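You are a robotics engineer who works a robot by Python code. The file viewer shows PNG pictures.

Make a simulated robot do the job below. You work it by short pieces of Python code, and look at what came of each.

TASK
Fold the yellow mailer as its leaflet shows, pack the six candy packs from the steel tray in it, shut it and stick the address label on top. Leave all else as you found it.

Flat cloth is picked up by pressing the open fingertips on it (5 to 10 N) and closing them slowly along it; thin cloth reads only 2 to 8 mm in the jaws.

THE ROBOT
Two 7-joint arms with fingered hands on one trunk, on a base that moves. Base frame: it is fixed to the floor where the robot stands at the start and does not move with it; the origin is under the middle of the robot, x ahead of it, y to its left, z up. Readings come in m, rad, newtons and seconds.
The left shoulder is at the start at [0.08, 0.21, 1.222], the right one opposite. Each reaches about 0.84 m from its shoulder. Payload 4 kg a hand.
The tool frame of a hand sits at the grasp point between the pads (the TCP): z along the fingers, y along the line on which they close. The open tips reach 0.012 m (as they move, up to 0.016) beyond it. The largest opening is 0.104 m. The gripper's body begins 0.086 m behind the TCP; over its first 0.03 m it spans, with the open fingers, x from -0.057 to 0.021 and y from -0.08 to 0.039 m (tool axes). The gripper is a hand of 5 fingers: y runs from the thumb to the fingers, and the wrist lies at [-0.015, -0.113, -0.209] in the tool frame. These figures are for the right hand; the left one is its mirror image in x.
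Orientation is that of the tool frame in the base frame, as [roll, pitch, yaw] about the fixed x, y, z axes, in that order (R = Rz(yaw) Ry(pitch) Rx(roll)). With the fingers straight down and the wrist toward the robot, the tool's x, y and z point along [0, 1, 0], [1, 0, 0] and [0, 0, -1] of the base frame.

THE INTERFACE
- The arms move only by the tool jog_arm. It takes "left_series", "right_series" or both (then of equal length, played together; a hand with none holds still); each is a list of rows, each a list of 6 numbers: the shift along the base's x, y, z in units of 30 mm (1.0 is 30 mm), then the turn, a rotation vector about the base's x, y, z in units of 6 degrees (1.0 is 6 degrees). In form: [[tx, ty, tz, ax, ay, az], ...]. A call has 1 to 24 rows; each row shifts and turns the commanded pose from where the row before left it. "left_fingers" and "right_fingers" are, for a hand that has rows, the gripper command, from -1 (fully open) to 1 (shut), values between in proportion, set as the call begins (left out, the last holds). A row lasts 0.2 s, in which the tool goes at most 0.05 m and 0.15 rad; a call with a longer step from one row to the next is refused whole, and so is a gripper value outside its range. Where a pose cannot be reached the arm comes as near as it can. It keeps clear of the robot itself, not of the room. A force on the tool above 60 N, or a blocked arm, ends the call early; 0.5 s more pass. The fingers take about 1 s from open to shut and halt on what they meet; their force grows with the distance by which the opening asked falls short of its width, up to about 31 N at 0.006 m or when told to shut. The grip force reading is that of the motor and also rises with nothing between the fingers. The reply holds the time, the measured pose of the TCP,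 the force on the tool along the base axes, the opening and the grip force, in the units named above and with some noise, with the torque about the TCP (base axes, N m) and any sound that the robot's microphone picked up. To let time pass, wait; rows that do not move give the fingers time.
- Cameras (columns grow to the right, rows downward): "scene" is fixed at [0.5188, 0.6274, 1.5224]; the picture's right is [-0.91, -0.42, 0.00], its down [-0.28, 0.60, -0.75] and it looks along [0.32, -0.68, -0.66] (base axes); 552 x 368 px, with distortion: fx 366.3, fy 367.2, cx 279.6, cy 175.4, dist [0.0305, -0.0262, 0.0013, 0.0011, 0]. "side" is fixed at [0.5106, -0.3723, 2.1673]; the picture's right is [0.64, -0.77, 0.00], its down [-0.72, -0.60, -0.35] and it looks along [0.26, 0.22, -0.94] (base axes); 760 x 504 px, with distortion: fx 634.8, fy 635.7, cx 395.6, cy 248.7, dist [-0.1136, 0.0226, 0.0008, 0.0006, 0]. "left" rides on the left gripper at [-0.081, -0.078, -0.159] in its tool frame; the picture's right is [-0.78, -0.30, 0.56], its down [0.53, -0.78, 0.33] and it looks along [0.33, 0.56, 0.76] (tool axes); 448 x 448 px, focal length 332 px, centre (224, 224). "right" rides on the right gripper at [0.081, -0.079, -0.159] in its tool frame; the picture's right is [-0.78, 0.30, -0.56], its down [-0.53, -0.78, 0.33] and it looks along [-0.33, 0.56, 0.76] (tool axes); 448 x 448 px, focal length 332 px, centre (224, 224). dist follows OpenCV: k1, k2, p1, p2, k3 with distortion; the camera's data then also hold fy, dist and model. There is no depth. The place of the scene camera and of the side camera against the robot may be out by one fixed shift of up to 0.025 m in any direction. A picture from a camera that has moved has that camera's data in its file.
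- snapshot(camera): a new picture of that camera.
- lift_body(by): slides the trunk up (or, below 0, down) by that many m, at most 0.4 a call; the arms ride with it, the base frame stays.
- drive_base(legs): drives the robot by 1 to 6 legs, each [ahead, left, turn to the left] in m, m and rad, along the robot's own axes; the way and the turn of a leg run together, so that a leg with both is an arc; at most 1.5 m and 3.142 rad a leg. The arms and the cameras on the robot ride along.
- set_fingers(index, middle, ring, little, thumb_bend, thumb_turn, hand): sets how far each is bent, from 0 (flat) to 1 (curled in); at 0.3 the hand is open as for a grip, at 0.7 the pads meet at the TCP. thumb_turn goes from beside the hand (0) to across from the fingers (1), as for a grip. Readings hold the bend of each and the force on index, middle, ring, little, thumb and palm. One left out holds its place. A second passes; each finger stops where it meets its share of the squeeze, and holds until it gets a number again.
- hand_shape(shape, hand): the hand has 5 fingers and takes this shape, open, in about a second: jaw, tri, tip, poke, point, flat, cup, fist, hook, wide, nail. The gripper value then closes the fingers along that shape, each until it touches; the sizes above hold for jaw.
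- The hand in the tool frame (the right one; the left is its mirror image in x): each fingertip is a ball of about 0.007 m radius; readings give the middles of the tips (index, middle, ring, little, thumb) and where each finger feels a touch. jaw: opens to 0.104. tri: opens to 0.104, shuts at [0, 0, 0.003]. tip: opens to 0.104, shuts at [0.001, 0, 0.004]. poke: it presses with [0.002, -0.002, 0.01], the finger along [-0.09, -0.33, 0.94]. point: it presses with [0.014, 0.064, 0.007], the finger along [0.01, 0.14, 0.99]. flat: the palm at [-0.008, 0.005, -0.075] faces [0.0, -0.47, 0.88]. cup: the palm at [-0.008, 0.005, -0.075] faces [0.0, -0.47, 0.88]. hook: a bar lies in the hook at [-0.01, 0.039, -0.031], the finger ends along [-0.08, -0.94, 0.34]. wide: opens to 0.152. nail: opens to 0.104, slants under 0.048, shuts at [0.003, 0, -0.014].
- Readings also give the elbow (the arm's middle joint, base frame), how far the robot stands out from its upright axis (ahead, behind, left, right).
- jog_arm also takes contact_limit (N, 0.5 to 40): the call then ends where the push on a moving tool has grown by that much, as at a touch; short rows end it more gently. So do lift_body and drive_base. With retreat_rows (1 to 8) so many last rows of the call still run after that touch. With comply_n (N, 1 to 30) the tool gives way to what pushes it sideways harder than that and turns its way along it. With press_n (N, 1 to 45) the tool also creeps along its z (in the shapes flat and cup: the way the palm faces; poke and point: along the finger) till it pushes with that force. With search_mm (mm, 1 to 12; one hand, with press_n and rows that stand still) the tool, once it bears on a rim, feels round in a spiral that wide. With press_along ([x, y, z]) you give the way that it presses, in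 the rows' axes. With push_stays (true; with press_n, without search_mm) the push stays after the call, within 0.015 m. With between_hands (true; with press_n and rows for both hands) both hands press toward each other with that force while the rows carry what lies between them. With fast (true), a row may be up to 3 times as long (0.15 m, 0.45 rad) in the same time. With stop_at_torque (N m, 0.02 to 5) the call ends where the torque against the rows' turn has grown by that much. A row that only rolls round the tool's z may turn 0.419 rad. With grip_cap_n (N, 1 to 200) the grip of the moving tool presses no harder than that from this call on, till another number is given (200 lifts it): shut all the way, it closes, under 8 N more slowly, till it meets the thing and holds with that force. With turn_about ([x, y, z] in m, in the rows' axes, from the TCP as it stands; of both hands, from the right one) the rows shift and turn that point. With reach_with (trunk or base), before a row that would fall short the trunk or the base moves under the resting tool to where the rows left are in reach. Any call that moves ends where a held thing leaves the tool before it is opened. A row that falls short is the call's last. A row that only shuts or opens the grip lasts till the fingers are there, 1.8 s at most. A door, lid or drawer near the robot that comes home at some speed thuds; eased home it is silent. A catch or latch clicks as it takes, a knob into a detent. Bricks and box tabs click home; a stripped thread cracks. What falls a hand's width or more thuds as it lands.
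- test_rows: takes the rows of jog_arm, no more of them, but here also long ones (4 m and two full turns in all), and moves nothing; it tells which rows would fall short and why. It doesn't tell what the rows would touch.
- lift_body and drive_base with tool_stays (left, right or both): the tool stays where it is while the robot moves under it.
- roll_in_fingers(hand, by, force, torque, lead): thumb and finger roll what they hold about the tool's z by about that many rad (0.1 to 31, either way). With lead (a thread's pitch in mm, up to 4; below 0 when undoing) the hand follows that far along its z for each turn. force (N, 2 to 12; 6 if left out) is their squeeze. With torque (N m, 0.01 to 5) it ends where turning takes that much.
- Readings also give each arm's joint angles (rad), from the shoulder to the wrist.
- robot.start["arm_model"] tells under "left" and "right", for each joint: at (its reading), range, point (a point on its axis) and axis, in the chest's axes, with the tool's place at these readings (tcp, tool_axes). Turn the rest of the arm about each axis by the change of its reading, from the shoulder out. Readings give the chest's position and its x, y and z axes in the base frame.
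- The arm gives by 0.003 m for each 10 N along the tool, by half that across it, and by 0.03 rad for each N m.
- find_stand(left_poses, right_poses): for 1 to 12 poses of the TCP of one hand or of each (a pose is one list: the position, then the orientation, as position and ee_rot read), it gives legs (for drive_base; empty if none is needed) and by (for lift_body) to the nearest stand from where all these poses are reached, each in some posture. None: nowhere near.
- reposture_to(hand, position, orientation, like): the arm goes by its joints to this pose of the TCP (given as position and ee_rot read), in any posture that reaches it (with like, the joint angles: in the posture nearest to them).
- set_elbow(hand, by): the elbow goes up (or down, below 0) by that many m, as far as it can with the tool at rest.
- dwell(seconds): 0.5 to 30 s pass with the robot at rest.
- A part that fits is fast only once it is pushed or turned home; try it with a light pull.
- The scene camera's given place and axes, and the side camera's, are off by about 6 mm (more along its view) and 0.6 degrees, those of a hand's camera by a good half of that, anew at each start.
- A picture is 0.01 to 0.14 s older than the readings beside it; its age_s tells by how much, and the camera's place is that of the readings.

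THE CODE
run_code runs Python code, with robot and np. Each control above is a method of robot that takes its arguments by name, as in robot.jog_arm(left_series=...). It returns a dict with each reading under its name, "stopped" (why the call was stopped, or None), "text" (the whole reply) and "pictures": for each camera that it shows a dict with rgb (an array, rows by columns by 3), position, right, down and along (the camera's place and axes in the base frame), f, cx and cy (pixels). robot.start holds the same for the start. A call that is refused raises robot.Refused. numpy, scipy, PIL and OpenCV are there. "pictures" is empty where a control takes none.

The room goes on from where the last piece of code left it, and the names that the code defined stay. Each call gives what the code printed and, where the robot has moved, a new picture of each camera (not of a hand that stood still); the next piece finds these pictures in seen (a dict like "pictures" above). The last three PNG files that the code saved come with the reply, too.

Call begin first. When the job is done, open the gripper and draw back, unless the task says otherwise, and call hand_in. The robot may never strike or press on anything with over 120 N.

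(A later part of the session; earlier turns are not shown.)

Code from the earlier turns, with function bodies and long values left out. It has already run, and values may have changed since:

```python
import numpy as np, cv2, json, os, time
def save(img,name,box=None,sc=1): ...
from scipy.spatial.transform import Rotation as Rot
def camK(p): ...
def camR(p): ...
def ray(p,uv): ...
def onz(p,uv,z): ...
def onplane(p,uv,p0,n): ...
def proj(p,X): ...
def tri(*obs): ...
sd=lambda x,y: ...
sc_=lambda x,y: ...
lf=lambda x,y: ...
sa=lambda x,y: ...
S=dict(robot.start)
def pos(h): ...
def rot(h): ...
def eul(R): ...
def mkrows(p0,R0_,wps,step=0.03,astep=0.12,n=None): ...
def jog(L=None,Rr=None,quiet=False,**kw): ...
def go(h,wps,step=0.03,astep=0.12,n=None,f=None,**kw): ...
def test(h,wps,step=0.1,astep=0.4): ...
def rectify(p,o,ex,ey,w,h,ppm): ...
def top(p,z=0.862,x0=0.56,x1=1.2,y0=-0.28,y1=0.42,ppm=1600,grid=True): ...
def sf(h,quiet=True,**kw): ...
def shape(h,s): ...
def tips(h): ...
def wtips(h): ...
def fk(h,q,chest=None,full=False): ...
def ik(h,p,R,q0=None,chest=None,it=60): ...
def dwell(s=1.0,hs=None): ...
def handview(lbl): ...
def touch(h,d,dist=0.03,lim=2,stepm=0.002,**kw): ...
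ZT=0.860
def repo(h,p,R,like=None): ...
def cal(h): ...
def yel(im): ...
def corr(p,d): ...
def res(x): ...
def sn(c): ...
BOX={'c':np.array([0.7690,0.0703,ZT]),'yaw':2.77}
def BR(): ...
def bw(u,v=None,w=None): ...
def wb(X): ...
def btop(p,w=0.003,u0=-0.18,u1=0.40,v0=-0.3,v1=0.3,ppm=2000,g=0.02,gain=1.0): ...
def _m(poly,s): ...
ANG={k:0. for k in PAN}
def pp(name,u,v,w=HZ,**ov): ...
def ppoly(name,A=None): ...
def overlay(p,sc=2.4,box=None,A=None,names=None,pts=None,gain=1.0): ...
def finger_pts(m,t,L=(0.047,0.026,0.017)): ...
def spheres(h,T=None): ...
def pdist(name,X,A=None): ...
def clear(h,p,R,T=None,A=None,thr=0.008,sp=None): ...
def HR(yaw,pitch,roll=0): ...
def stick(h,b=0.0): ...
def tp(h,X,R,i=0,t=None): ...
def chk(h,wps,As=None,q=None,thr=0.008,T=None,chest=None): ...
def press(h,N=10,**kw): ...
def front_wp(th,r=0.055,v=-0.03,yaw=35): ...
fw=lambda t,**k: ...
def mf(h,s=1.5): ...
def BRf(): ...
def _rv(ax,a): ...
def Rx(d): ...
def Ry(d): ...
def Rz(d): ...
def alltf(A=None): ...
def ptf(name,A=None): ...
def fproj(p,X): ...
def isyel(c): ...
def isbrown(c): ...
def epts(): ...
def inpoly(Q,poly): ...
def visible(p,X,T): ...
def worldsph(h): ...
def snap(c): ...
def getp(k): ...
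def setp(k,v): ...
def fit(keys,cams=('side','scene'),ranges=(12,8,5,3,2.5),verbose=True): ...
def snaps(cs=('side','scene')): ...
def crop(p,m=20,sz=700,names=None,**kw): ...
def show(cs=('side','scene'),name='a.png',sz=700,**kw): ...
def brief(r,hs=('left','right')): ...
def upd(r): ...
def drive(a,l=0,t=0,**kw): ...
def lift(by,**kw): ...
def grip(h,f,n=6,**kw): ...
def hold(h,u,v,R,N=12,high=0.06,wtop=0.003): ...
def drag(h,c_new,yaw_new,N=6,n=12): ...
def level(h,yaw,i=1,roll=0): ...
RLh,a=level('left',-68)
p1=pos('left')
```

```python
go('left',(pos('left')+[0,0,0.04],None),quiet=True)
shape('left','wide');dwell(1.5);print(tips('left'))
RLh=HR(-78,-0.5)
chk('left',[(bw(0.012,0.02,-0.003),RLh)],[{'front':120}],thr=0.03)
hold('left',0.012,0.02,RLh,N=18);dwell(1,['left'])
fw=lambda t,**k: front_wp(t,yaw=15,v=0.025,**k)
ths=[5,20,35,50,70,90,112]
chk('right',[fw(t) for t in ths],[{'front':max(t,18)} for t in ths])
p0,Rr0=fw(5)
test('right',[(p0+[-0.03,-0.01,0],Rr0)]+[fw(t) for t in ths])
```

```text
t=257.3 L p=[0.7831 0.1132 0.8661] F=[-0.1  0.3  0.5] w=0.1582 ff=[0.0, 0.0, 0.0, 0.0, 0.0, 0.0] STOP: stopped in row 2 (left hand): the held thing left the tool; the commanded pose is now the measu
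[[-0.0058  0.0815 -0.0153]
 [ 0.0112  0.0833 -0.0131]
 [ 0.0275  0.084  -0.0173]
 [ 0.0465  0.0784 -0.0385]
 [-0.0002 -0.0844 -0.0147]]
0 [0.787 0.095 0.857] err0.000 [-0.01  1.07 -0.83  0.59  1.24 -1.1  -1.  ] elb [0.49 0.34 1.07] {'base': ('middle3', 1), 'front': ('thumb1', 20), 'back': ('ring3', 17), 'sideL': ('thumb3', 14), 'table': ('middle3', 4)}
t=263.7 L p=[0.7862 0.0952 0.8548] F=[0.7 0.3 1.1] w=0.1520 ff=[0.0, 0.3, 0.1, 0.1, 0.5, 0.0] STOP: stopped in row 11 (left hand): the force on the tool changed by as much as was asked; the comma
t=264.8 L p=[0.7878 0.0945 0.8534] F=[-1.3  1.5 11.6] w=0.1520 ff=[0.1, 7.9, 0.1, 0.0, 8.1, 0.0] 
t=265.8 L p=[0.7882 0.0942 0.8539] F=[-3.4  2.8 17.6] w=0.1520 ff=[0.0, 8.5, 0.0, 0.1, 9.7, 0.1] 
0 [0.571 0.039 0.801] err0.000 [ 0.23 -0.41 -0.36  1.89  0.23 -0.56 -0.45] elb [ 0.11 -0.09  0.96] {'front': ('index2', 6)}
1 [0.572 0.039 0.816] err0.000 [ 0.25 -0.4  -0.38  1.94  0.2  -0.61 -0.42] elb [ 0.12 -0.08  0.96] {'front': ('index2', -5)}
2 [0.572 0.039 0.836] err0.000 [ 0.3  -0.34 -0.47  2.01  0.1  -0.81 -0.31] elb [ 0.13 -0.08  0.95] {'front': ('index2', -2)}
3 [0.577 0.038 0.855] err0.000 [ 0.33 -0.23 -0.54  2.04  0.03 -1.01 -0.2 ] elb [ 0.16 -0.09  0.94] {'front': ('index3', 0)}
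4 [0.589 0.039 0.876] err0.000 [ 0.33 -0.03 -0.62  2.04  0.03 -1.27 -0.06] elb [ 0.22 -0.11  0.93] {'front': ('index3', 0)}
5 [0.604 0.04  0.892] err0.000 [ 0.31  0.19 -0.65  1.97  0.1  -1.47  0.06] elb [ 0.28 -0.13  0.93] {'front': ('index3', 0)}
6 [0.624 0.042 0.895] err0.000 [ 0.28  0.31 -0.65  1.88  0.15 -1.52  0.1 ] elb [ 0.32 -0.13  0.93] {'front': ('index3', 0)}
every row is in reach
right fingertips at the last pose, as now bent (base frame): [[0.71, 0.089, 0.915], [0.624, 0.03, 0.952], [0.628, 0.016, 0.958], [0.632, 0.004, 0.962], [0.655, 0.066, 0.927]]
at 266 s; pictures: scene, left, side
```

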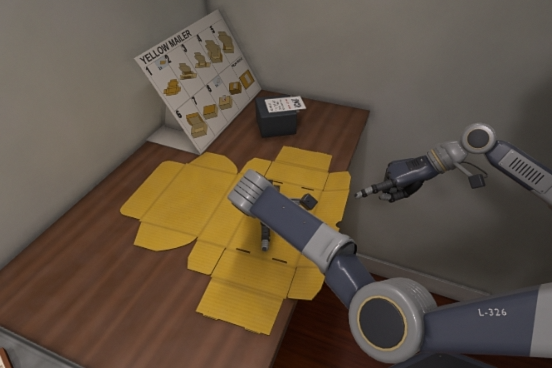

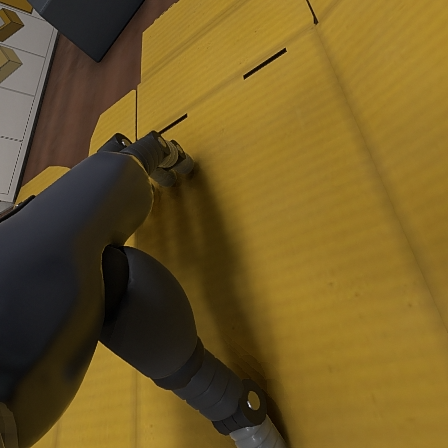

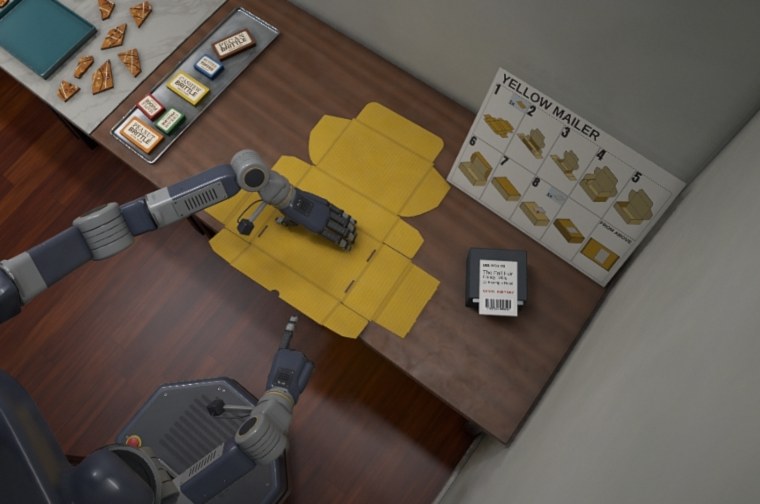

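```python
fw=lambda t,**k: front_wp(t,yaw=15,v=0.025,r=0.059,**k)
p0,Rr0=fw(5)
go('right',[(p0+[-0.035,-0.01,0],Rr0),(p0,Rr0)],step=0.015)
for seq in ([15,25,35,45],[55,65,75],[85,95],[105,112]):
    c0=BOX['c'].copy()
    go('right',[fw(t) for t in seq],step=0.005,quiet=True)
    F=mf('right',1.0);print(seq[-1],F,S['right_finger forces'][0],S['left_mean force'],wb(wtips('right')[0]))
    ANG['front']=seq[-1];snaps();fit(['x','y','yaw','front'],ranges=(10,6,4,3))
    if np.linalg.norm(BOX['c']-c0)>0.004: print('moved');break
show()
```

```text
t=268.7 R p=[0.5661 0.0391 0.8028] F=[-0.1 -0.8  0.4] w=0.0457 ff=[0.0, 0.0, 0.1, 0.0, 0.0, 0.0] 
45 [-2.01  0.63 -2.92] 3.5 [-2.03, 0.45, 17.0] [-0.1282  0.0226  0.0291]
fit {'x': '778.2±0.1', 'y': '73.9±0.1', 'yaw': '7.4±0.0', 'front': '37.7±0.2'} n [358, 369] med 0.71
75 [-3.1  -0.31 -0.19] 3.4 [-0.74, 0.72, 16.64] [-0.1044  0.025   0.0581]
fit {'x': '777.6±0.1', 'y': '74.0±0.1', 'yaw': '7.2±0.0', 'front': '75.8±0.2'} n [337, 373] med 0.99
95 [-2.76 -0.2   0.48] 3.8 [-0.01, 1.24, 16.9] [-0.0758  0.0231  0.0643]
fit {'x': '778.2±0.1', 'y': '74.1±0.1', 'yaw': '7.3±0.0', 'front': '103.0±0.2'} n [334, 361] med 0.93
112 [-3.56 -0.29  0.51] 3.1 [-0.01, 0.89, 18.13] [-0.0602  0.0277  0.0622]
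fit {'x': '778.3±0.1', 'y': '74.1±0.1', 'yaw': '7.2±0.0', 'front': '115.4±0.2'} n [320, 360] med 0.87
at 282 s; pictures: scene, right, side, a.png
```

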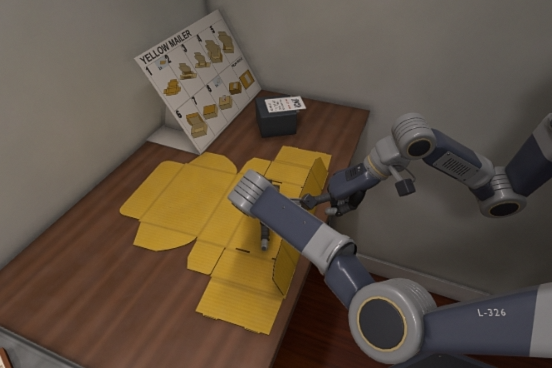

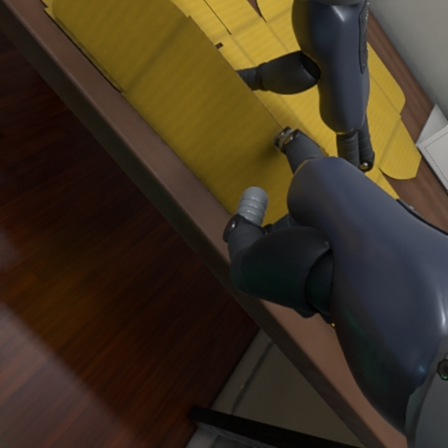

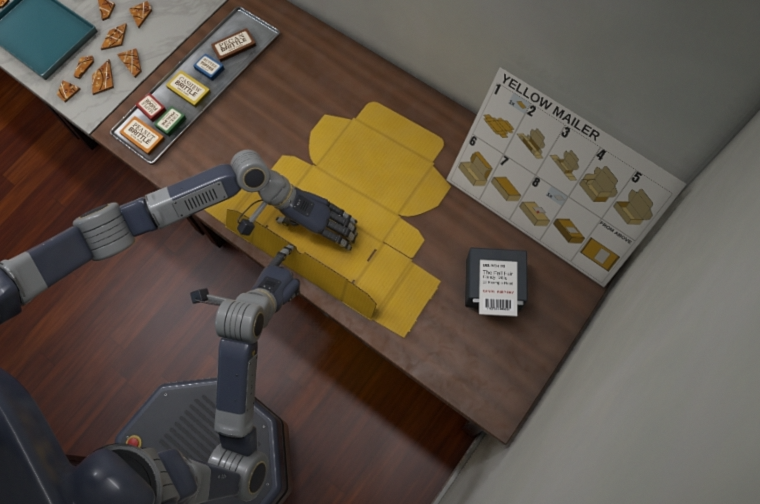

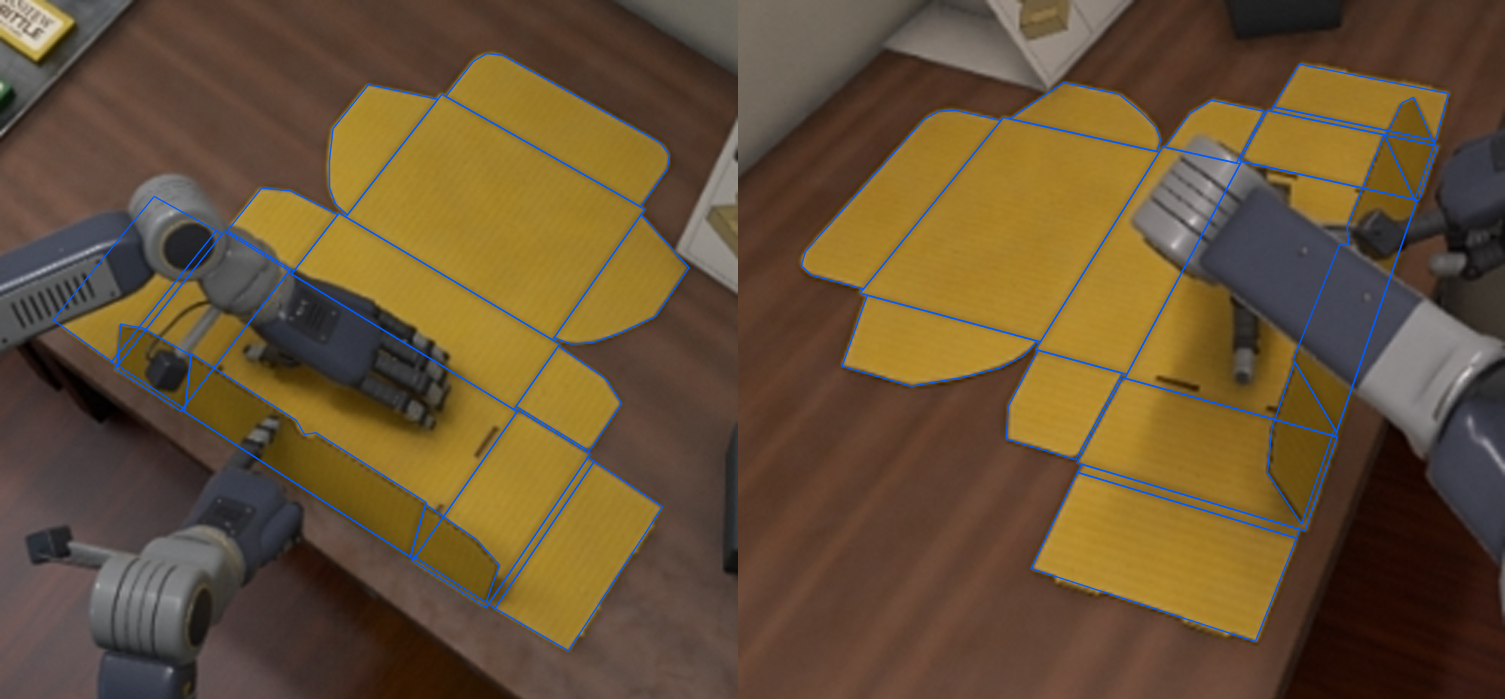

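```python
CMD={'left':None,'right':None}
def sync(h=None):
    for k in ([h] if h else CMD): CMD[k]=None
def cmd(h):
    if CMD[h] is None:
        dwell(0.5);CMD[h]=(pos(h),rot(h))
    return CMD[h]
def jog(L=None,Rr=None,quiet=False,**kw):
    if L is not None and Rr is not None:
        n=max(len(L),len(Rr));L=L+[[0]*6]*(n-len(L));Rr=Rr+[[0]*6]*(n-len(Rr))
    n=len(L if L is not None else Rr);hs=[(h,x) for h,x in (('left',L),('right',Rr)) if x is not None]
    for i in range(0,n,24):
        a={h+'_series':[[float(x) for x in w] for w in rows[i:i+24]] for h,rows in hs}
        r=upd(robot.jog_arm(**a,**kw))
        bad=bool(r['stopped']) or 'out of reach' in r['text']
        for h,rows in hs:
            if bad or any(k in kw for k in('press_n','comply_n','turn_about','reach_with')) or CMD[h] is None: CMD[h]=None
            else:
                p,R=CMD[h]
                for w in rows[i:i+24]: p=p+np.array(w[:3])*0.03;R=Rot.from_rotvec(np.radians(np.array(w[3:])*6)).as_matrix()@R
                CMD[h]=(p,R)
        if bad: break
    r['bad']=bad
    if not quiet or (bad and 'as much as was asked' not in str(r['stopped'])): brief(r,[h for h,_ in hs])
    return r
def go(h,wps,step=0.03,astep=0.12,n=None,f=None,must=True,**kw):
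    if isinstance(wps,tuple): wps=[wps]
    p,R=cmd(h);rows=mkrows(p,R,wps,step,astep,n)
    if f is not None: kw[h+'_fingers']=f
    r=jog(L=rows,**kw) if h=='left' else jog(Rr=rows,**kw)
    if r['bad'] and must and 'contact_limit' not in kw: raise Exception('move cut short')
    return r
def rel(h,d,R=None,**kw):
    p,Q=cmd(h);return go(h,(p+np.array(d,float),Q if R is None else R),**kw)
def fix(h):
    p,R=cmd(h);dwell(0.5);CMD[h]=(pos(h),rot(h));e=p-pos(h);go(h,(p,R),quiet=True);return e
def drive(a,l=0,t=0,**kw):
    r=upd(robot.drive_base(legs=[[float(a),float(l),float(t)]],**kw));sync();brief(r);print('base',S['robot x, y, heading']);return r
def lift(by,**kw):
    r=upd(robot.lift_body(by=float(by),**kw));sync();brief(r);print('chest',S['chest position']);return r
def repo(h,p,R,like=None):
    kw={} if like is None else {'like':[float(x) for x in like]}
    r=upd(robot.reposture_to(hand=h,position=[float(x) for x in p],orientation=eul(R),**kw));sync(h);brief(r,[h]);print('  q',S[h+'_joint angles']);return r
def elbow(h,by):
    r=upd(robot.set_elbow(hand=h,by=float(by)));sync(h);print(h,'elbow',S[h+'_elbow'],S[h+'_joint angles']);return r
go('right',[fw(t) for t in (100,85,70)],step=0.01)
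rel('right',(-0.03,0,0.02))
for k in range(3):
    snaps();ANG['front']=90 if k==0 else ANG['front'];fit(['x','y','yaw','front'],ranges=(14,10,6,4,3));print(S['t'],CMD['right'][0]-pos('right'));dwell(5)
```

```text
t=284.4 R p=[0.5801 0.0407 0.8745] F=[-0.6  0.6 -0.4] w=0.0455 ff=[0.0, 0.0, 0.0, 0.1, 0.0, 0.0] 
t=285.4 R p=[0.551  0.0413 0.8943] F=[-0.1 -0.9 -0.3] w=0.0456 ff=[0.1, 0.0, 0.1, 0.0, 0.0, 0.0] 
fit {'x': '778.6±0.1', 'y': '74.1±0.1', 'yaw': '7.2±0.0', 'front': '79.7±0.2'} n [341, 364] med 0.75
285.4 [ 0.0028 -0.0015  0.003 ]
fit {'x': '778.6±0.1', 'y': '74.1±0.1', 'yaw': '7.2±0.0', 'front': '79.7±0.2'} n [347, 368] med 0.74
290.4 [ 0.0029 -0.0016  0.003 ]
fit {'x': '778.6±0.1', 'y': '74.1±0.1', 'yaw': '7.2±0.0', 'front': '79.7±0.2'} n [347, 368] med 0.76
295.4 [ 0.0029 -0.0016  0.0031]
at 300 s; pictures: scene, right, side
```

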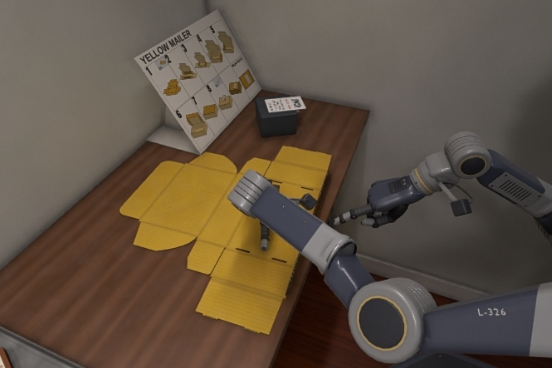

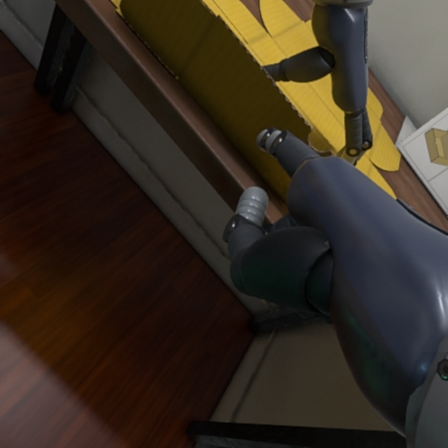

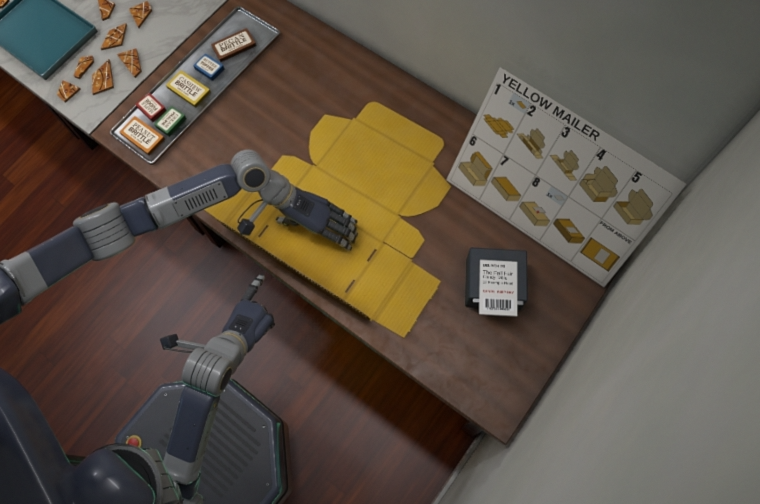

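```python
fix('right')
print(clear('left',pos('left'),rot('left'),A={**ANG,'front':130},thr=0.03))
go('right',[fw(t) for t in (75,90,100,110,120,126)],step=0.006)
dwell(1);ANG['front']=126;snaps();fit(['x','y','yaw','front'],ranges=(10,6,4,3));print(wb(wtips('right')[0]),wb(pp('front',-.0785-.059,0.025,-0.007)))
go('right',[fw(t) for t in (110,95,80,72)],step=0.01)
dwell(1);ANG['front']=88;snaps();fit(['x','y','yaw','front'],ranges=(10,6,4,3))
```

```text
{'base': ('thumb3', -2), 'front': ('thumb2', 11), 'back': ('ring3', 16), 'feL': ('thumb2', 26), 'sideL': ('thumb3', 16), 'table': ('thumb3', 1)}
t=305.5 R p=[0.6393 0.0437 0.8975] F=[-3.8 -0.4  0.7] w=0.0478 ff=[2.9, 0.0, 0.0, 0.0, 0.2, 0.0] 
fit {'x': '778.4±0.1', 'y': '74.0±0.1', 'yaw': '7.3±0.0', 'front': '125.1±0.3'} n [305, 332] med 0.81
[-0.0543  0.0238  0.052 ] [-0.0515  0.025   0.0547]
t=308.4 R p=[0.5904 0.0392 0.8858] F=[-0.5 -0.3 -0.3] w=0.0454 ff=[0.0, 0.0, 0.0, 0.0, 0.1, 0.0] 
fit {'x': '778.3±0.1', 'y': '74.0±0.1', 'yaw': '7.2±0.0', 'front': '89.7±0.2'} n [342, 350] med 0.89
at 309 s; pictures: scene, right, side
```

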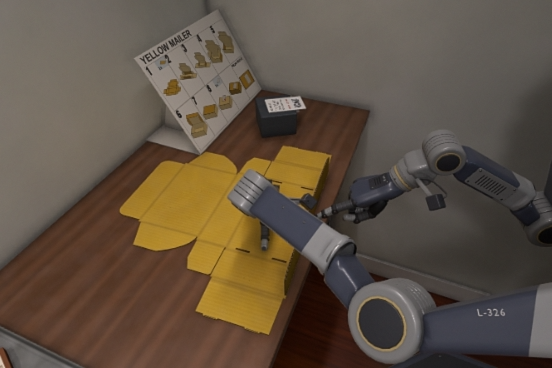

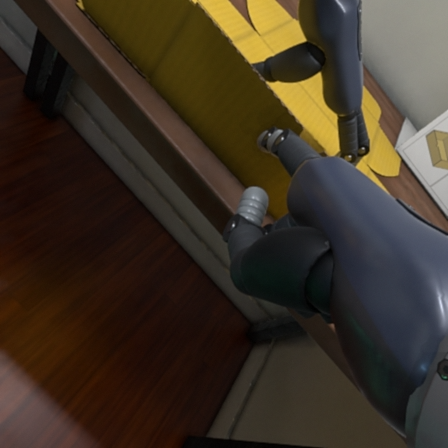

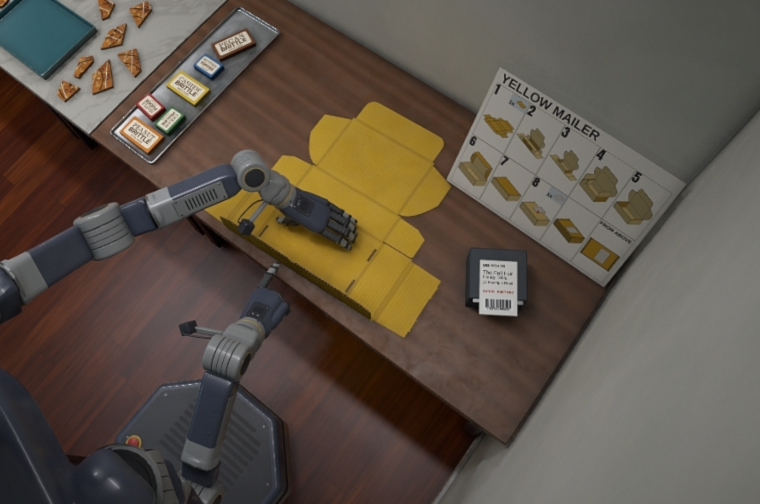

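```python
WR={'right':np.array([-0.015,-0.113,-0.209]),'left':np.array([0.015,-0.113,-0.209])}
HAX=np.array([0,0.606,0.7955]);CAMP={'right':np.array([.085,-.085,-.168]),'left':np.array([-.085,-.085,-.168])}
def armscore(h,p,R,B):
    # B: n x 4 (x,y,heading,chest z) -> best margin over elbow swivel (m-like units)
    s=1 if h=='left' else -1;c,sn_=np.cos(B[:,2]),np.sin(B[:,2])
    Sh=np.c_[B[:,0]+0.08*c-s*0.21*sn_,B[:,1]+0.08*sn_+s*0.21*c,B[:,3]]
    W=p+R@WR[h];a=R@HAX;cam=p+R@CAMP[h];d=W-Sh;D=np.linalg.norm(d,axis=1);e=d/D[:,None]
    m0=np.minimum(0.595-D,(D-0.2)*0.7);rad=np.sqrt(np.maximum(0.09-D*D/4,0))
    n1=np.array([0,0,-1.])-e*(-e[:,2:3]);n1/=np.linalg.norm(n1,axis=1)[:,None]+1e-9;n2=np.cross(e,n1)*(-s)
    best=np.full(len(B),-1.);bp=np.zeros(len(B))
    for ps in np.radians(np.arange(-45,136,15)):
        E=Sh+d/2+rad[:,None]*(np.cos(ps)*n1-np.sin(ps)*n2);f=(W-E)/0.3;u=(E-Sh)/0.3
        q6=np.arccos(np.clip(f@a,-1,1));q2=np.arccos(np.clip(-u[:,2],-1,1))
        m=np.minimum(m0,np.minimum((2.0-q6)*0.15,(2.16-q2)*0.15))
        for t in (0,.5,1):
            X=E+(W-E)*t;m=np.minimum(m,np.hypot(X[:,0]-B[:,0],X[:,1]-B[:,1])-0.19)
        m=np.minimum(m,np.hypot(cam[0]-B[:,0],cam[1]-B[:,1])-0.18)
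        m=np.minimum(m,np.where(E[:,0]>0.58,E[:,2]-0.93,1))
        tt=np.clip(((cam-W)*(-f)).sum(1),0,0.3);m=np.minimum(m,np.linalg.norm(cam-W+f*tt[:,None],axis=1)-0.065+0.02)
        m=m-0.004*max(ps,0)
        bp=np.where(m>best,np.degrees(ps),bp);best=np.maximum(best,m)
    return best,bp
def curB(): return np.r_[S['robot x, y, heading'],S['chest position'][2]]
def stand(Lp=(),Rp=(),hd=(-0.6,0.6),yr=(-0.12,0.55),xmax=0.38,top_=3,cap=0.06):
    g=np.array(np.meshgrid(np.arange(0.0,xmax+.001,0.03),np.arange(yr[0],yr[1],0.04),np.arange(hd[0],hd[1]+.01,0.15),np.arange(1.06,1.47,0.05))).reshape(4,-1).T
    g=np.r_[g,[curB()]];m=np.full(len(g),1.);det=[]
    for h,PP in (('left',Lp),('right',Rp)):
        for p,R in PP:
            s_,b_=armscore(h,np.array(p),R,g);m=np.minimum(m,s_);det.append((s_,b_))
    sc=np.minimum(m,cap)-0.01*np.linalg.norm((g-curB())*[1,1,0.4,1],axis=1)
    for i in list(np.argsort(-sc)[:top_])+[len(g)-1]: print(np.round(g[i],2),'m=%.3f'%m[i],[f'{s_[i]:.2f}/{b_[i]:.0f}' for s_,b_ in det])
    return g[sc.argmax()]
def goB(B):
    c=curB();d=Rz(-np.degrees(c[2]))[:2,:2]@(np.array(B[:2])-c[:2]);dt=B[2]-c[2]
    if abs(B[3]-c[3])>0.015 and B[3]>c[3]: lift(B[3]-c[3])
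    legs=([[float(d[0]),float(d[1]),0.]] if np.linalg.norm(d)>0.012 else [])+([[0.,0.,float(dt)]] if abs(dt)>0.02 else [])
    if legs: r=upd(robot.drive_base(legs=legs));sync();brief(r)
    if abs(B[3]-c[3])>0.015 and B[3]<c[3]: lift(B[3]-c[3])
    print('stand',curB())
rel('right',(-0.02,-0.1,0.1),quiet=True)
rel('left',(0,0,0.012),quiet=True,must=False);rel('left',(0,0.02,0.14))
snaps();fit(['x','y','yaw','front'],ranges=(6,4,3))
keep=dict(BOX);BOX.update(c=np.array([0.76,0.13,ZT]),yaw=3.9)
TS=np.array([-0.011,0.097,-0.025])
Lp=[tp('left',bw(0.21,0.2,0.012),HR(-70,-15),t=TS),tp('left',bw(0.21,0.125,0.012),HR(-70,-15),t=TS),tp('left',bw(0.08,0.125,0.14),HR(-70,-15),t=TS)]
Rp=[(bw(-0.0785,0,0.05),HR(0,0)),(bw(-0.06,0,0.19),HR(0,0)),(bw(0.0,0,0),HR(70,0))]
stand(Lp,Rp);BOX.update(keep)
```

```text
t=314.3 L p=[0.7867 0.1141 0.9955] F=[ 0.4  0.  -0.9] w=0.1521 ff=[0.0, 0.0, 0.1, 0.0, 0.0, 0.0] 
fit {'x': '778.1±0.1', 'y': '74.1±0.1', 'yaw': '7.3±0.0', 'front': '89.8±0.2'} n [373, 279] med 0.89
[ 0.36  0.28 -0.6   1.31] m=0.058 ['0.06/120', '0.06/90', '0.06/75', '0.06/30', '0.06/60', '0.06/105']
[ 0.36  0.28 -0.6   1.36] m=0.058 ['0.06/120', '0.06/90', '0.06/75', '0.06/30', '0.06/45', '0.06/105']
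[ 0.3   0.28 -0.45  1.26] m=0.057 ['0.06/120', '0.06/90', '0.06/75', '0.07/15', '0.06/75', '0.06/120']
[0.16 0.1  0.04 1.22] m=-0.140 ['-0.14/-45', '-0.12/-45', '0.03/60', '0.06/60', '0.06/90', '0.06/75']
at 314 s; pictures: scene, right, left, side
```

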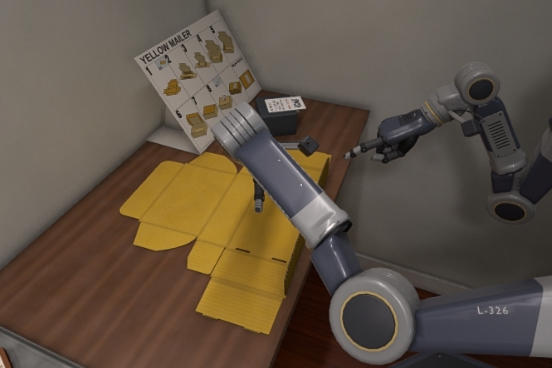

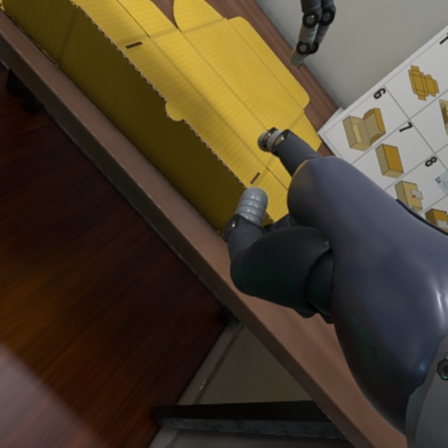

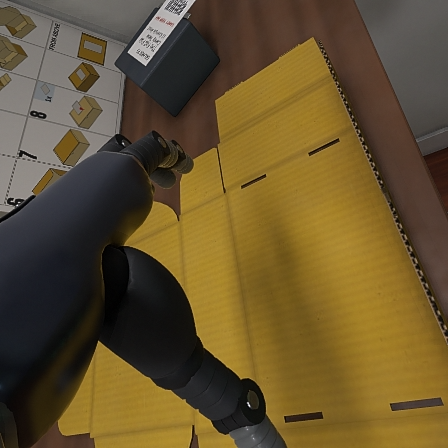

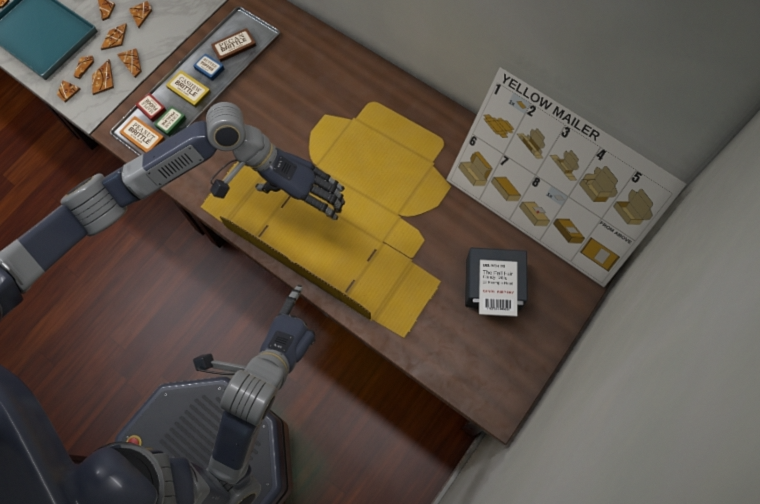

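```python
go('left',((0.76,0.33,1.08),HR(-65,-15)))
shape('right','jaw');grip('right',0.1,quiet=True)
Rg=HR(0,0)
go('right',[((0.6,0.0,1.02),Rg),(bw(-0.0785,0.005,0.11),Rg)]);fix('right')
print(tips('right'),S['right_joint angles'])
go('right',(bw(-0.0785,0.005,0.048),Rg),step=0.01)
grip('right',1,grip_cap_n=15);dwell(1,['right']);print(tips('right'),S.get('right_touch'),S['right_grasp_force'])
def carry(h,c_new,yaw_new,up=0.004,step=0.008,**kw):
    dR=Rz(yaw_new-BOX['yaw']);c_new=np.array([c_new[0],c_new[1],ZT]);p0,R=cmd(h)
    p=c_new+dR@(p0-BOX['c']);z=np.array([0,0,up])
    r=go(h,[(p0+z,R),(p+z,dR@R),(p,dR@R)],step=step,astep=0.03,**kw)
    BOX['c']=c_new;BOX['yaw']=yaw_new
carry('right',(0.76,0.125),3.9)
dwell(1,['right']);snaps();fit(['x','y','yaw','front'],ranges=(20,14,10,6,4,3));show()
```

```text
t=316.4 L p=[0.7605 0.3331 1.0682] F=[-1.6  0.1  0.3] w=0.1521 ff=[0.1, 0.0, 0.0, 0.0, 0.0, 0.1] 
t=322.6 R p=[0.6964 0.0658 0.97  ] F=[ 0.  -0.4  0.4] w=0.0458 ff=[0.0, 0.1, 0.0, 0.0, 0.0, 0.0] 
[[ 0.0061  0.0303  0.0041]
 [-0.0106  0.0299  0.004 ]
 [-0.0266  0.03   -0.0003]
 [-0.0428  0.0329 -0.0118]
 [ 0.0007 -0.0315  0.003 ]] [0.154, 0.731, -0.721, 1.7, 0.171, -1.679, 0.555]
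t=325.7 R p=[0.7007 0.072  0.9088] F=[-0.7 -0.1 -0.6] w=0.0458 ff=[0.1, 0.0, 0.0, 0.1, 0.0, 0.1] 
t=328.4 R p=[0.7005 0.0718 0.9083] F=[-0.1  0.1 -0. ] w=0.0000 ff=[7.0, 3.1, 2.8, 0.3, 13.1, 0.1] 
t=329.4 R p=[0.7005 0.0719 0.9084] F=[ 0.3  0.1 -0.1] w=0.0000 ff=[7.0, 3.3, 2.7, 0.2, 13.1, 0.0] 
[[ 0.0056  0.0066  0.0036]
 [-0.0123  0.0061  0.0034]
 [-0.0269  0.0049  0.0006]
 [-0.0414  0.0034 -0.0117]
 [-0.0002 -0.0054  0.0029]] [[0.0058, 0.0013, 0.0042], [-0.0116, 0.0011, 0.0034], [-0.0266, 0.0003, 0.0007], None, [0.0003, -0.0012, 0.0033]] 14.3
t=331.8 R p=[0.682  0.1248 0.9099] F=[-0.5  0.1 -0.7] w=0.0000 ff=[9.8, 2.4, 1.1, 0.0, 13.7, 0.1] 
t=332.8 R p=[0.6821 0.1247 0.9098] F=[ 0.1  0.  -0. ] w=0.0000 ff=[9.2, 2.6, 1.4, 0.1, 13.4, 0.1] 
fit {'x': '763.9±0.1', 'y': '111.3±0.2', 'yaw': '-5.8±0.0', 'front': '87.0±0.2'} n [450, 175] med 0.94
at 333 s; pictures: scene, right, left, side, a.png
```

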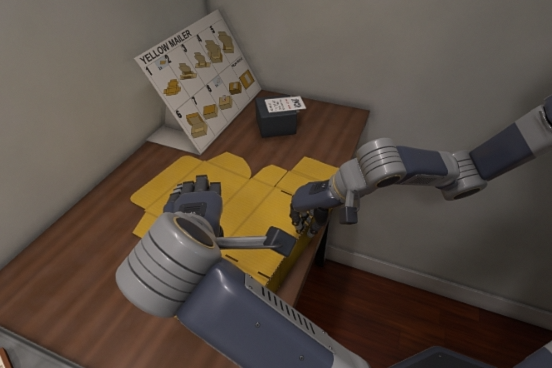

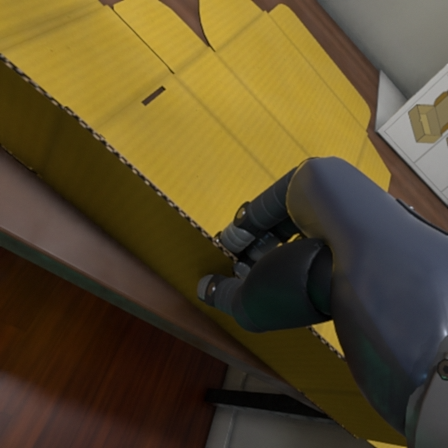

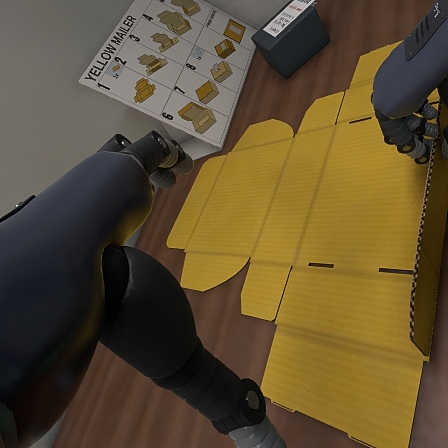

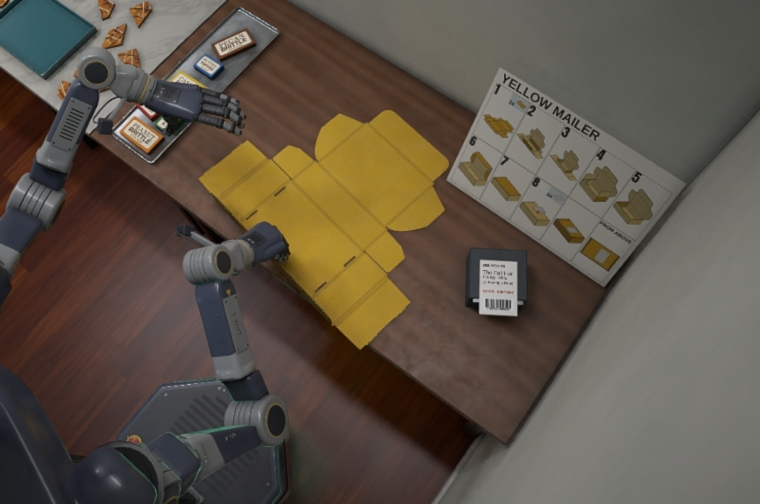

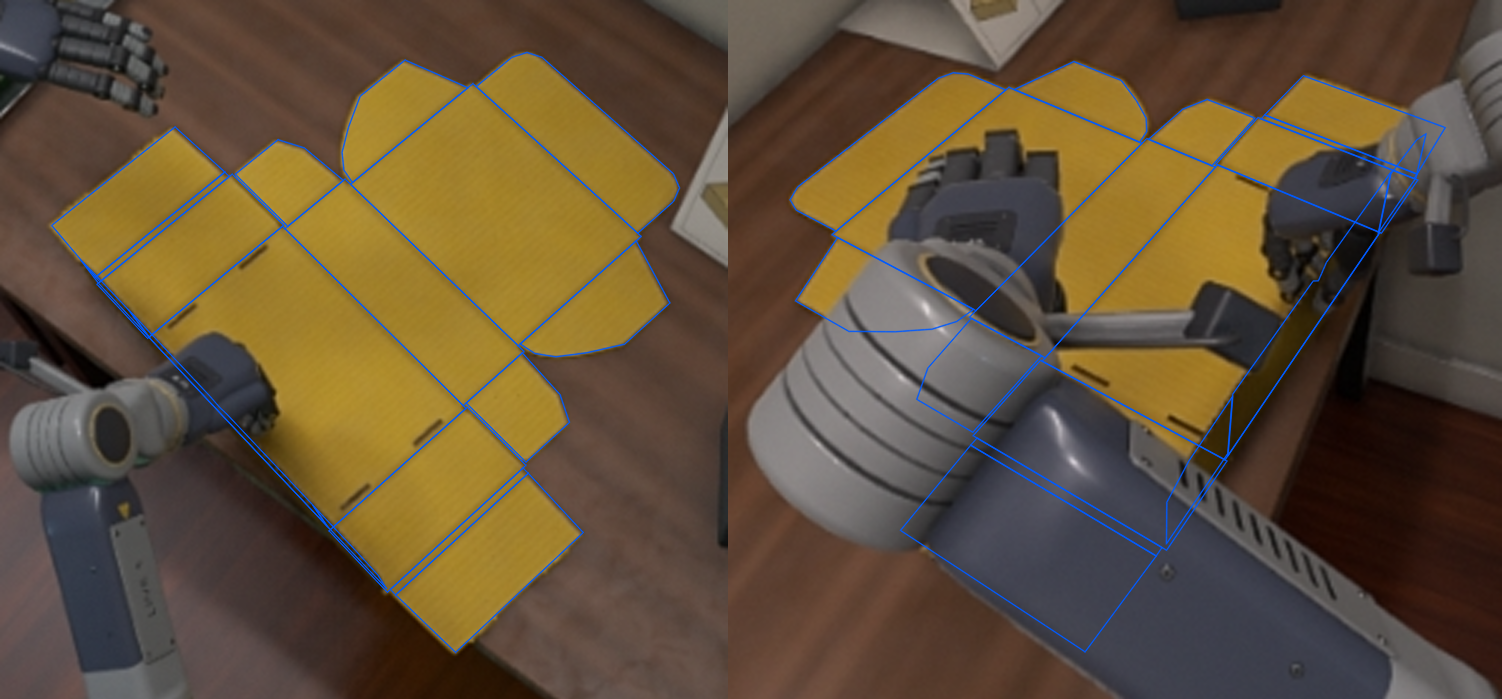

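```python
grip('right',1,grip_cap_n=30);dwell(1,['right']);print(tips('right'),S['right_moment'])
p,R=cmd('right');go('right',(p+[0,0,0.004],Rz(8)@R),n=12);dwell(1,['right']);print(tips('right'),S['right_moment'])
snaps(('side','scene','left'));BOX['yaw']=0;BOX['c']=pos('right')*[1,1,0]+[0.0785,-0.005,ZT];fit(['x','y','yaw','front'],cams=('side','scene','left'),ranges=(25,20,14,10,6,4,3));show()
```

```text
t=334.1 R p=[0.6822 0.1247 0.9098] F=[ 0.1  0.  -0. ] w=0.0000 ff=[17.5, 6.4, 3.3, 0.1, 27.1, 0.1] 
t=335.1 R p=[0.6822 0.1247 0.9098] F=[ 0.   0.1 -0.3] w=0.0000 ff=[17.6, 6.4, 3.6, 0.1, 27.7, 0.0] 
[[ 0.0048  0.0076  0.0043]
 [-0.0119  0.0056  0.0032]
 [-0.0285  0.0032 -0.0012]
 [-0.042   0.0033 -0.0131]
 [ 0.0019 -0.0046  0.0032]] [0.01, -0.05, 0.09]
t=337.8 R p=[0.6807 0.1258 0.9126] F=[ 0.5 -0.3 -0.3] w=0.0000 ff=[21.3, 5.7, 1.9, 0.0, 28.7, 0.0] 
t=338.8 R p=[0.6808 0.1259 0.9126] F=[-0.  -0.3 -0.1] w=0.0000 ff=[21.1, 6.1, 1.0, 0.0, 28.5, 0.1] 
[[ 0.0067  0.0072  0.0044]
 [-0.0119  0.0056  0.0032]
 [-0.0273  0.0018 -0.0002]
 [-0.042   0.0033 -0.0131]
 [ 0.0019 -0.0046  0.0032]] [0.06, -0.02, -0.08]
fit {'x': '763.0±0.1', 'y': '118.4±0.1', 'yaw': '-0.5±0.0', 'front': '89.5±0.2'} n [449, 167, 364] med 0.81
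at 339 s; pictures: scene, right, side, a.png
```

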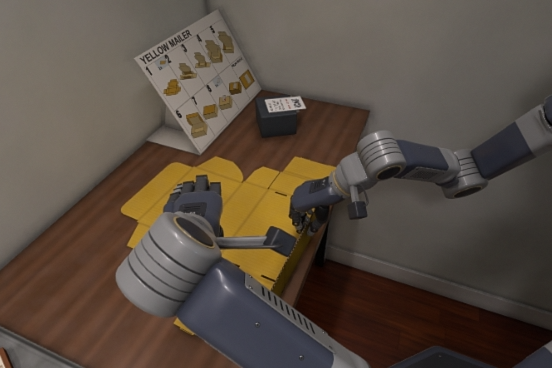

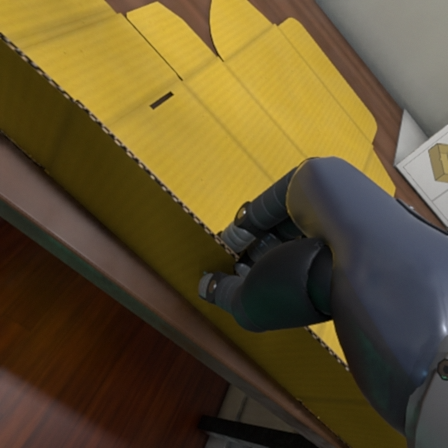

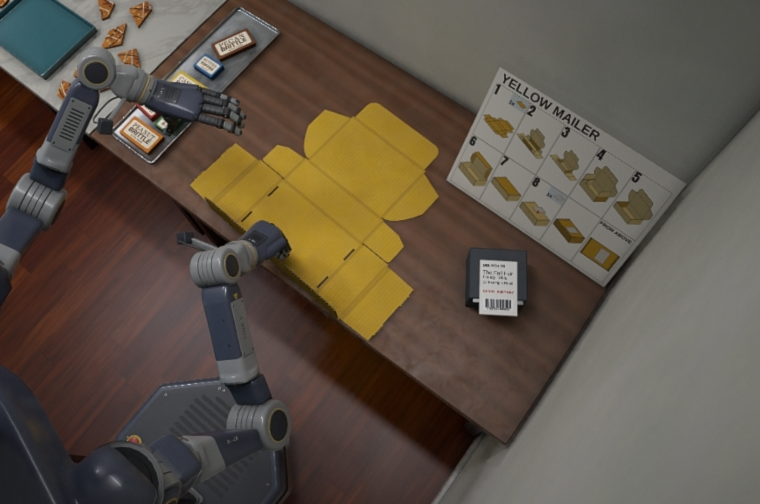

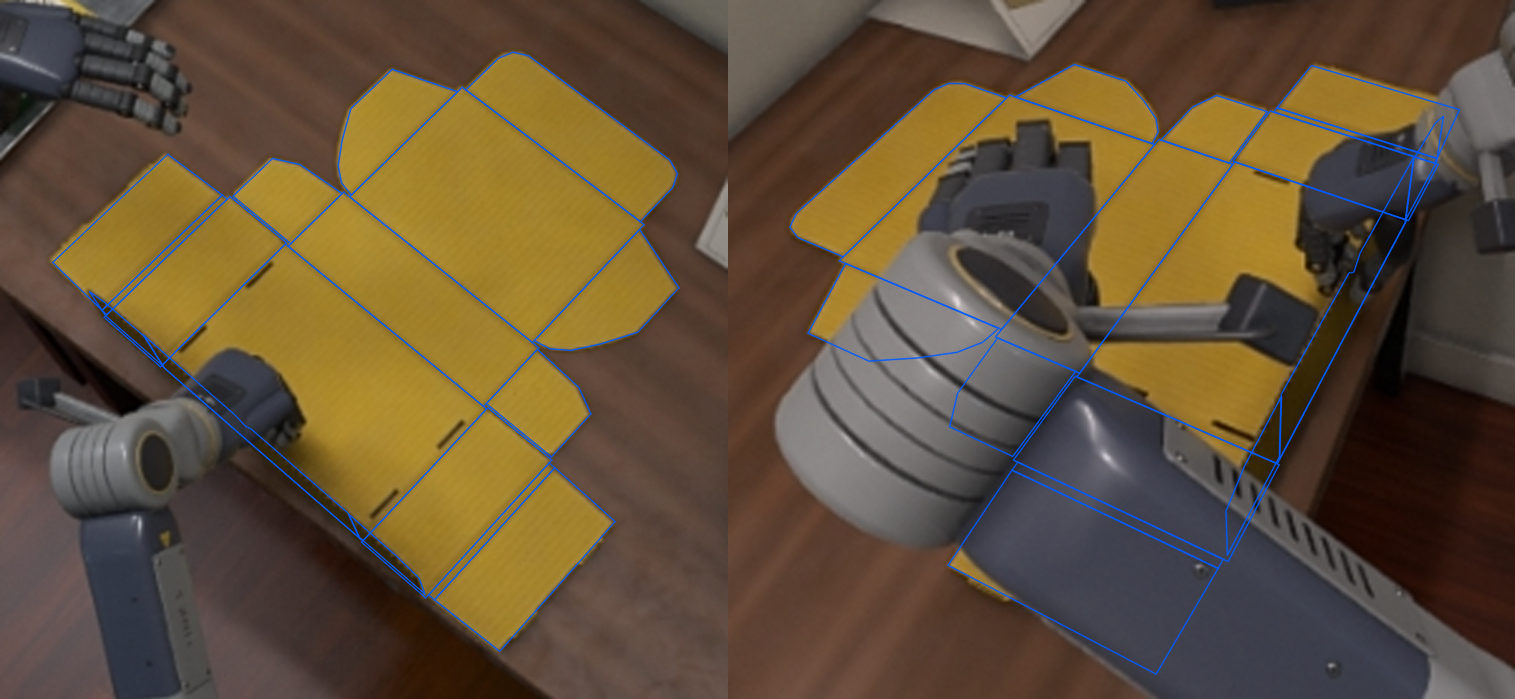

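```python
p,R=cmd('right');go('right',(p,Rz(5)@R),n=8,quiet=True);rel('right',(0,0,-0.005),quiet=True)
grip('right',0.1,quiet=True);rel('right',(0,0,0.12),step=0.02)
BOX['yaw']=4;BOX['c'][1]+=0.006;snaps(('side','scene','left'));fit(['x','y','yaw','front'],cams=('side','scene','left'),ranges=(14,10,6,4,3))
stick('left')
go('left',((0.72,0.36,1.1),HR(-45,-15)))
go('right',((0.62,0.0,1.06),HR(20,-10)))
Lp=[tp('left',bw(0.21,0.2,0.012),HR(-70,-15)),tp('left',bw(0.21,0.125,0.012),HR(-70,-15)),tp('left',bw(0.08,0.125,0.14),HR(-70,-15))]
Rp=[(bw(-0.0785,0,0.05),HR(0,0)),(bw(-0.06,0,0.19),HR(0,0)),(bw(0.0,0,0),HR(70,0))]
B=stand(Lp,Rp,hd=(-0.45,0.3),xmax=0.33)
```

```text
t=345.9 R p=[0.6817 0.1271 1.0282] F=[-0.1 -0.2 -0.2] w=0.0465 ff=[0.0, 0.1, 0.0, 0.0, 0.0, 0.1] 
fit {'x': '763.8±0.1', 'y': '126.4±0.1', 'yaw': '5.6±0.0', 'front': '88.2±0.1'} n [402, 223, 399] med 0.82
left [0.0, 1.0, 1.0, 0.96, 1.0, 0.93] [[-0.0113, 0.0956, -0.0253], [0.0104, -0.0071, -0.0582], [0.025, -0.0086, -0.0626], [0.0342, -0.015, -0.0601], [-0.0111, 0.0354, -0.034]]
t=351.7 L p=[0.72   0.3614 1.0892] F=[ 0.1 -0.5 -0.4] w=0.0457 ff=[0.1, 0.0, 0.0, 0.0, 0.0, 0.0] 
t=353.4 R p=[0.6205 0.0008 1.062 ] F=[-0.1  0.2 -0.2] w=0.0465 ff=[0.0, 0.0, 0.1, 0.0, 0.0, 0.0] 
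[ 0.33  0.28 -0.45  1.31] m=0.058 ['0.06/105', '0.06/90', '0.06/75', '0.07/15', '0.06/60', '0.06/120']
[ 0.33  0.24 -0.45  1.26] m=0.057 ['0.06/120', '0.06/90', '0.06/90', '0.06/30', '0.06/75', '0.06/105']
[ 0.33  0.24 -0.45  1.31] m=0.057 ['0.06/120', '0.06/105', '0.06/90', '0.06/30', '0.06/75', '0.06/105']
[0.16 0.1  0.04 1.22] m=-0.132 ['-0.13/-45', '-0.11/-45', '0.04/75', '0.06/45', '0.06/90', '0.05/60']
at 353 s; pictures: scene, right, left, side
```

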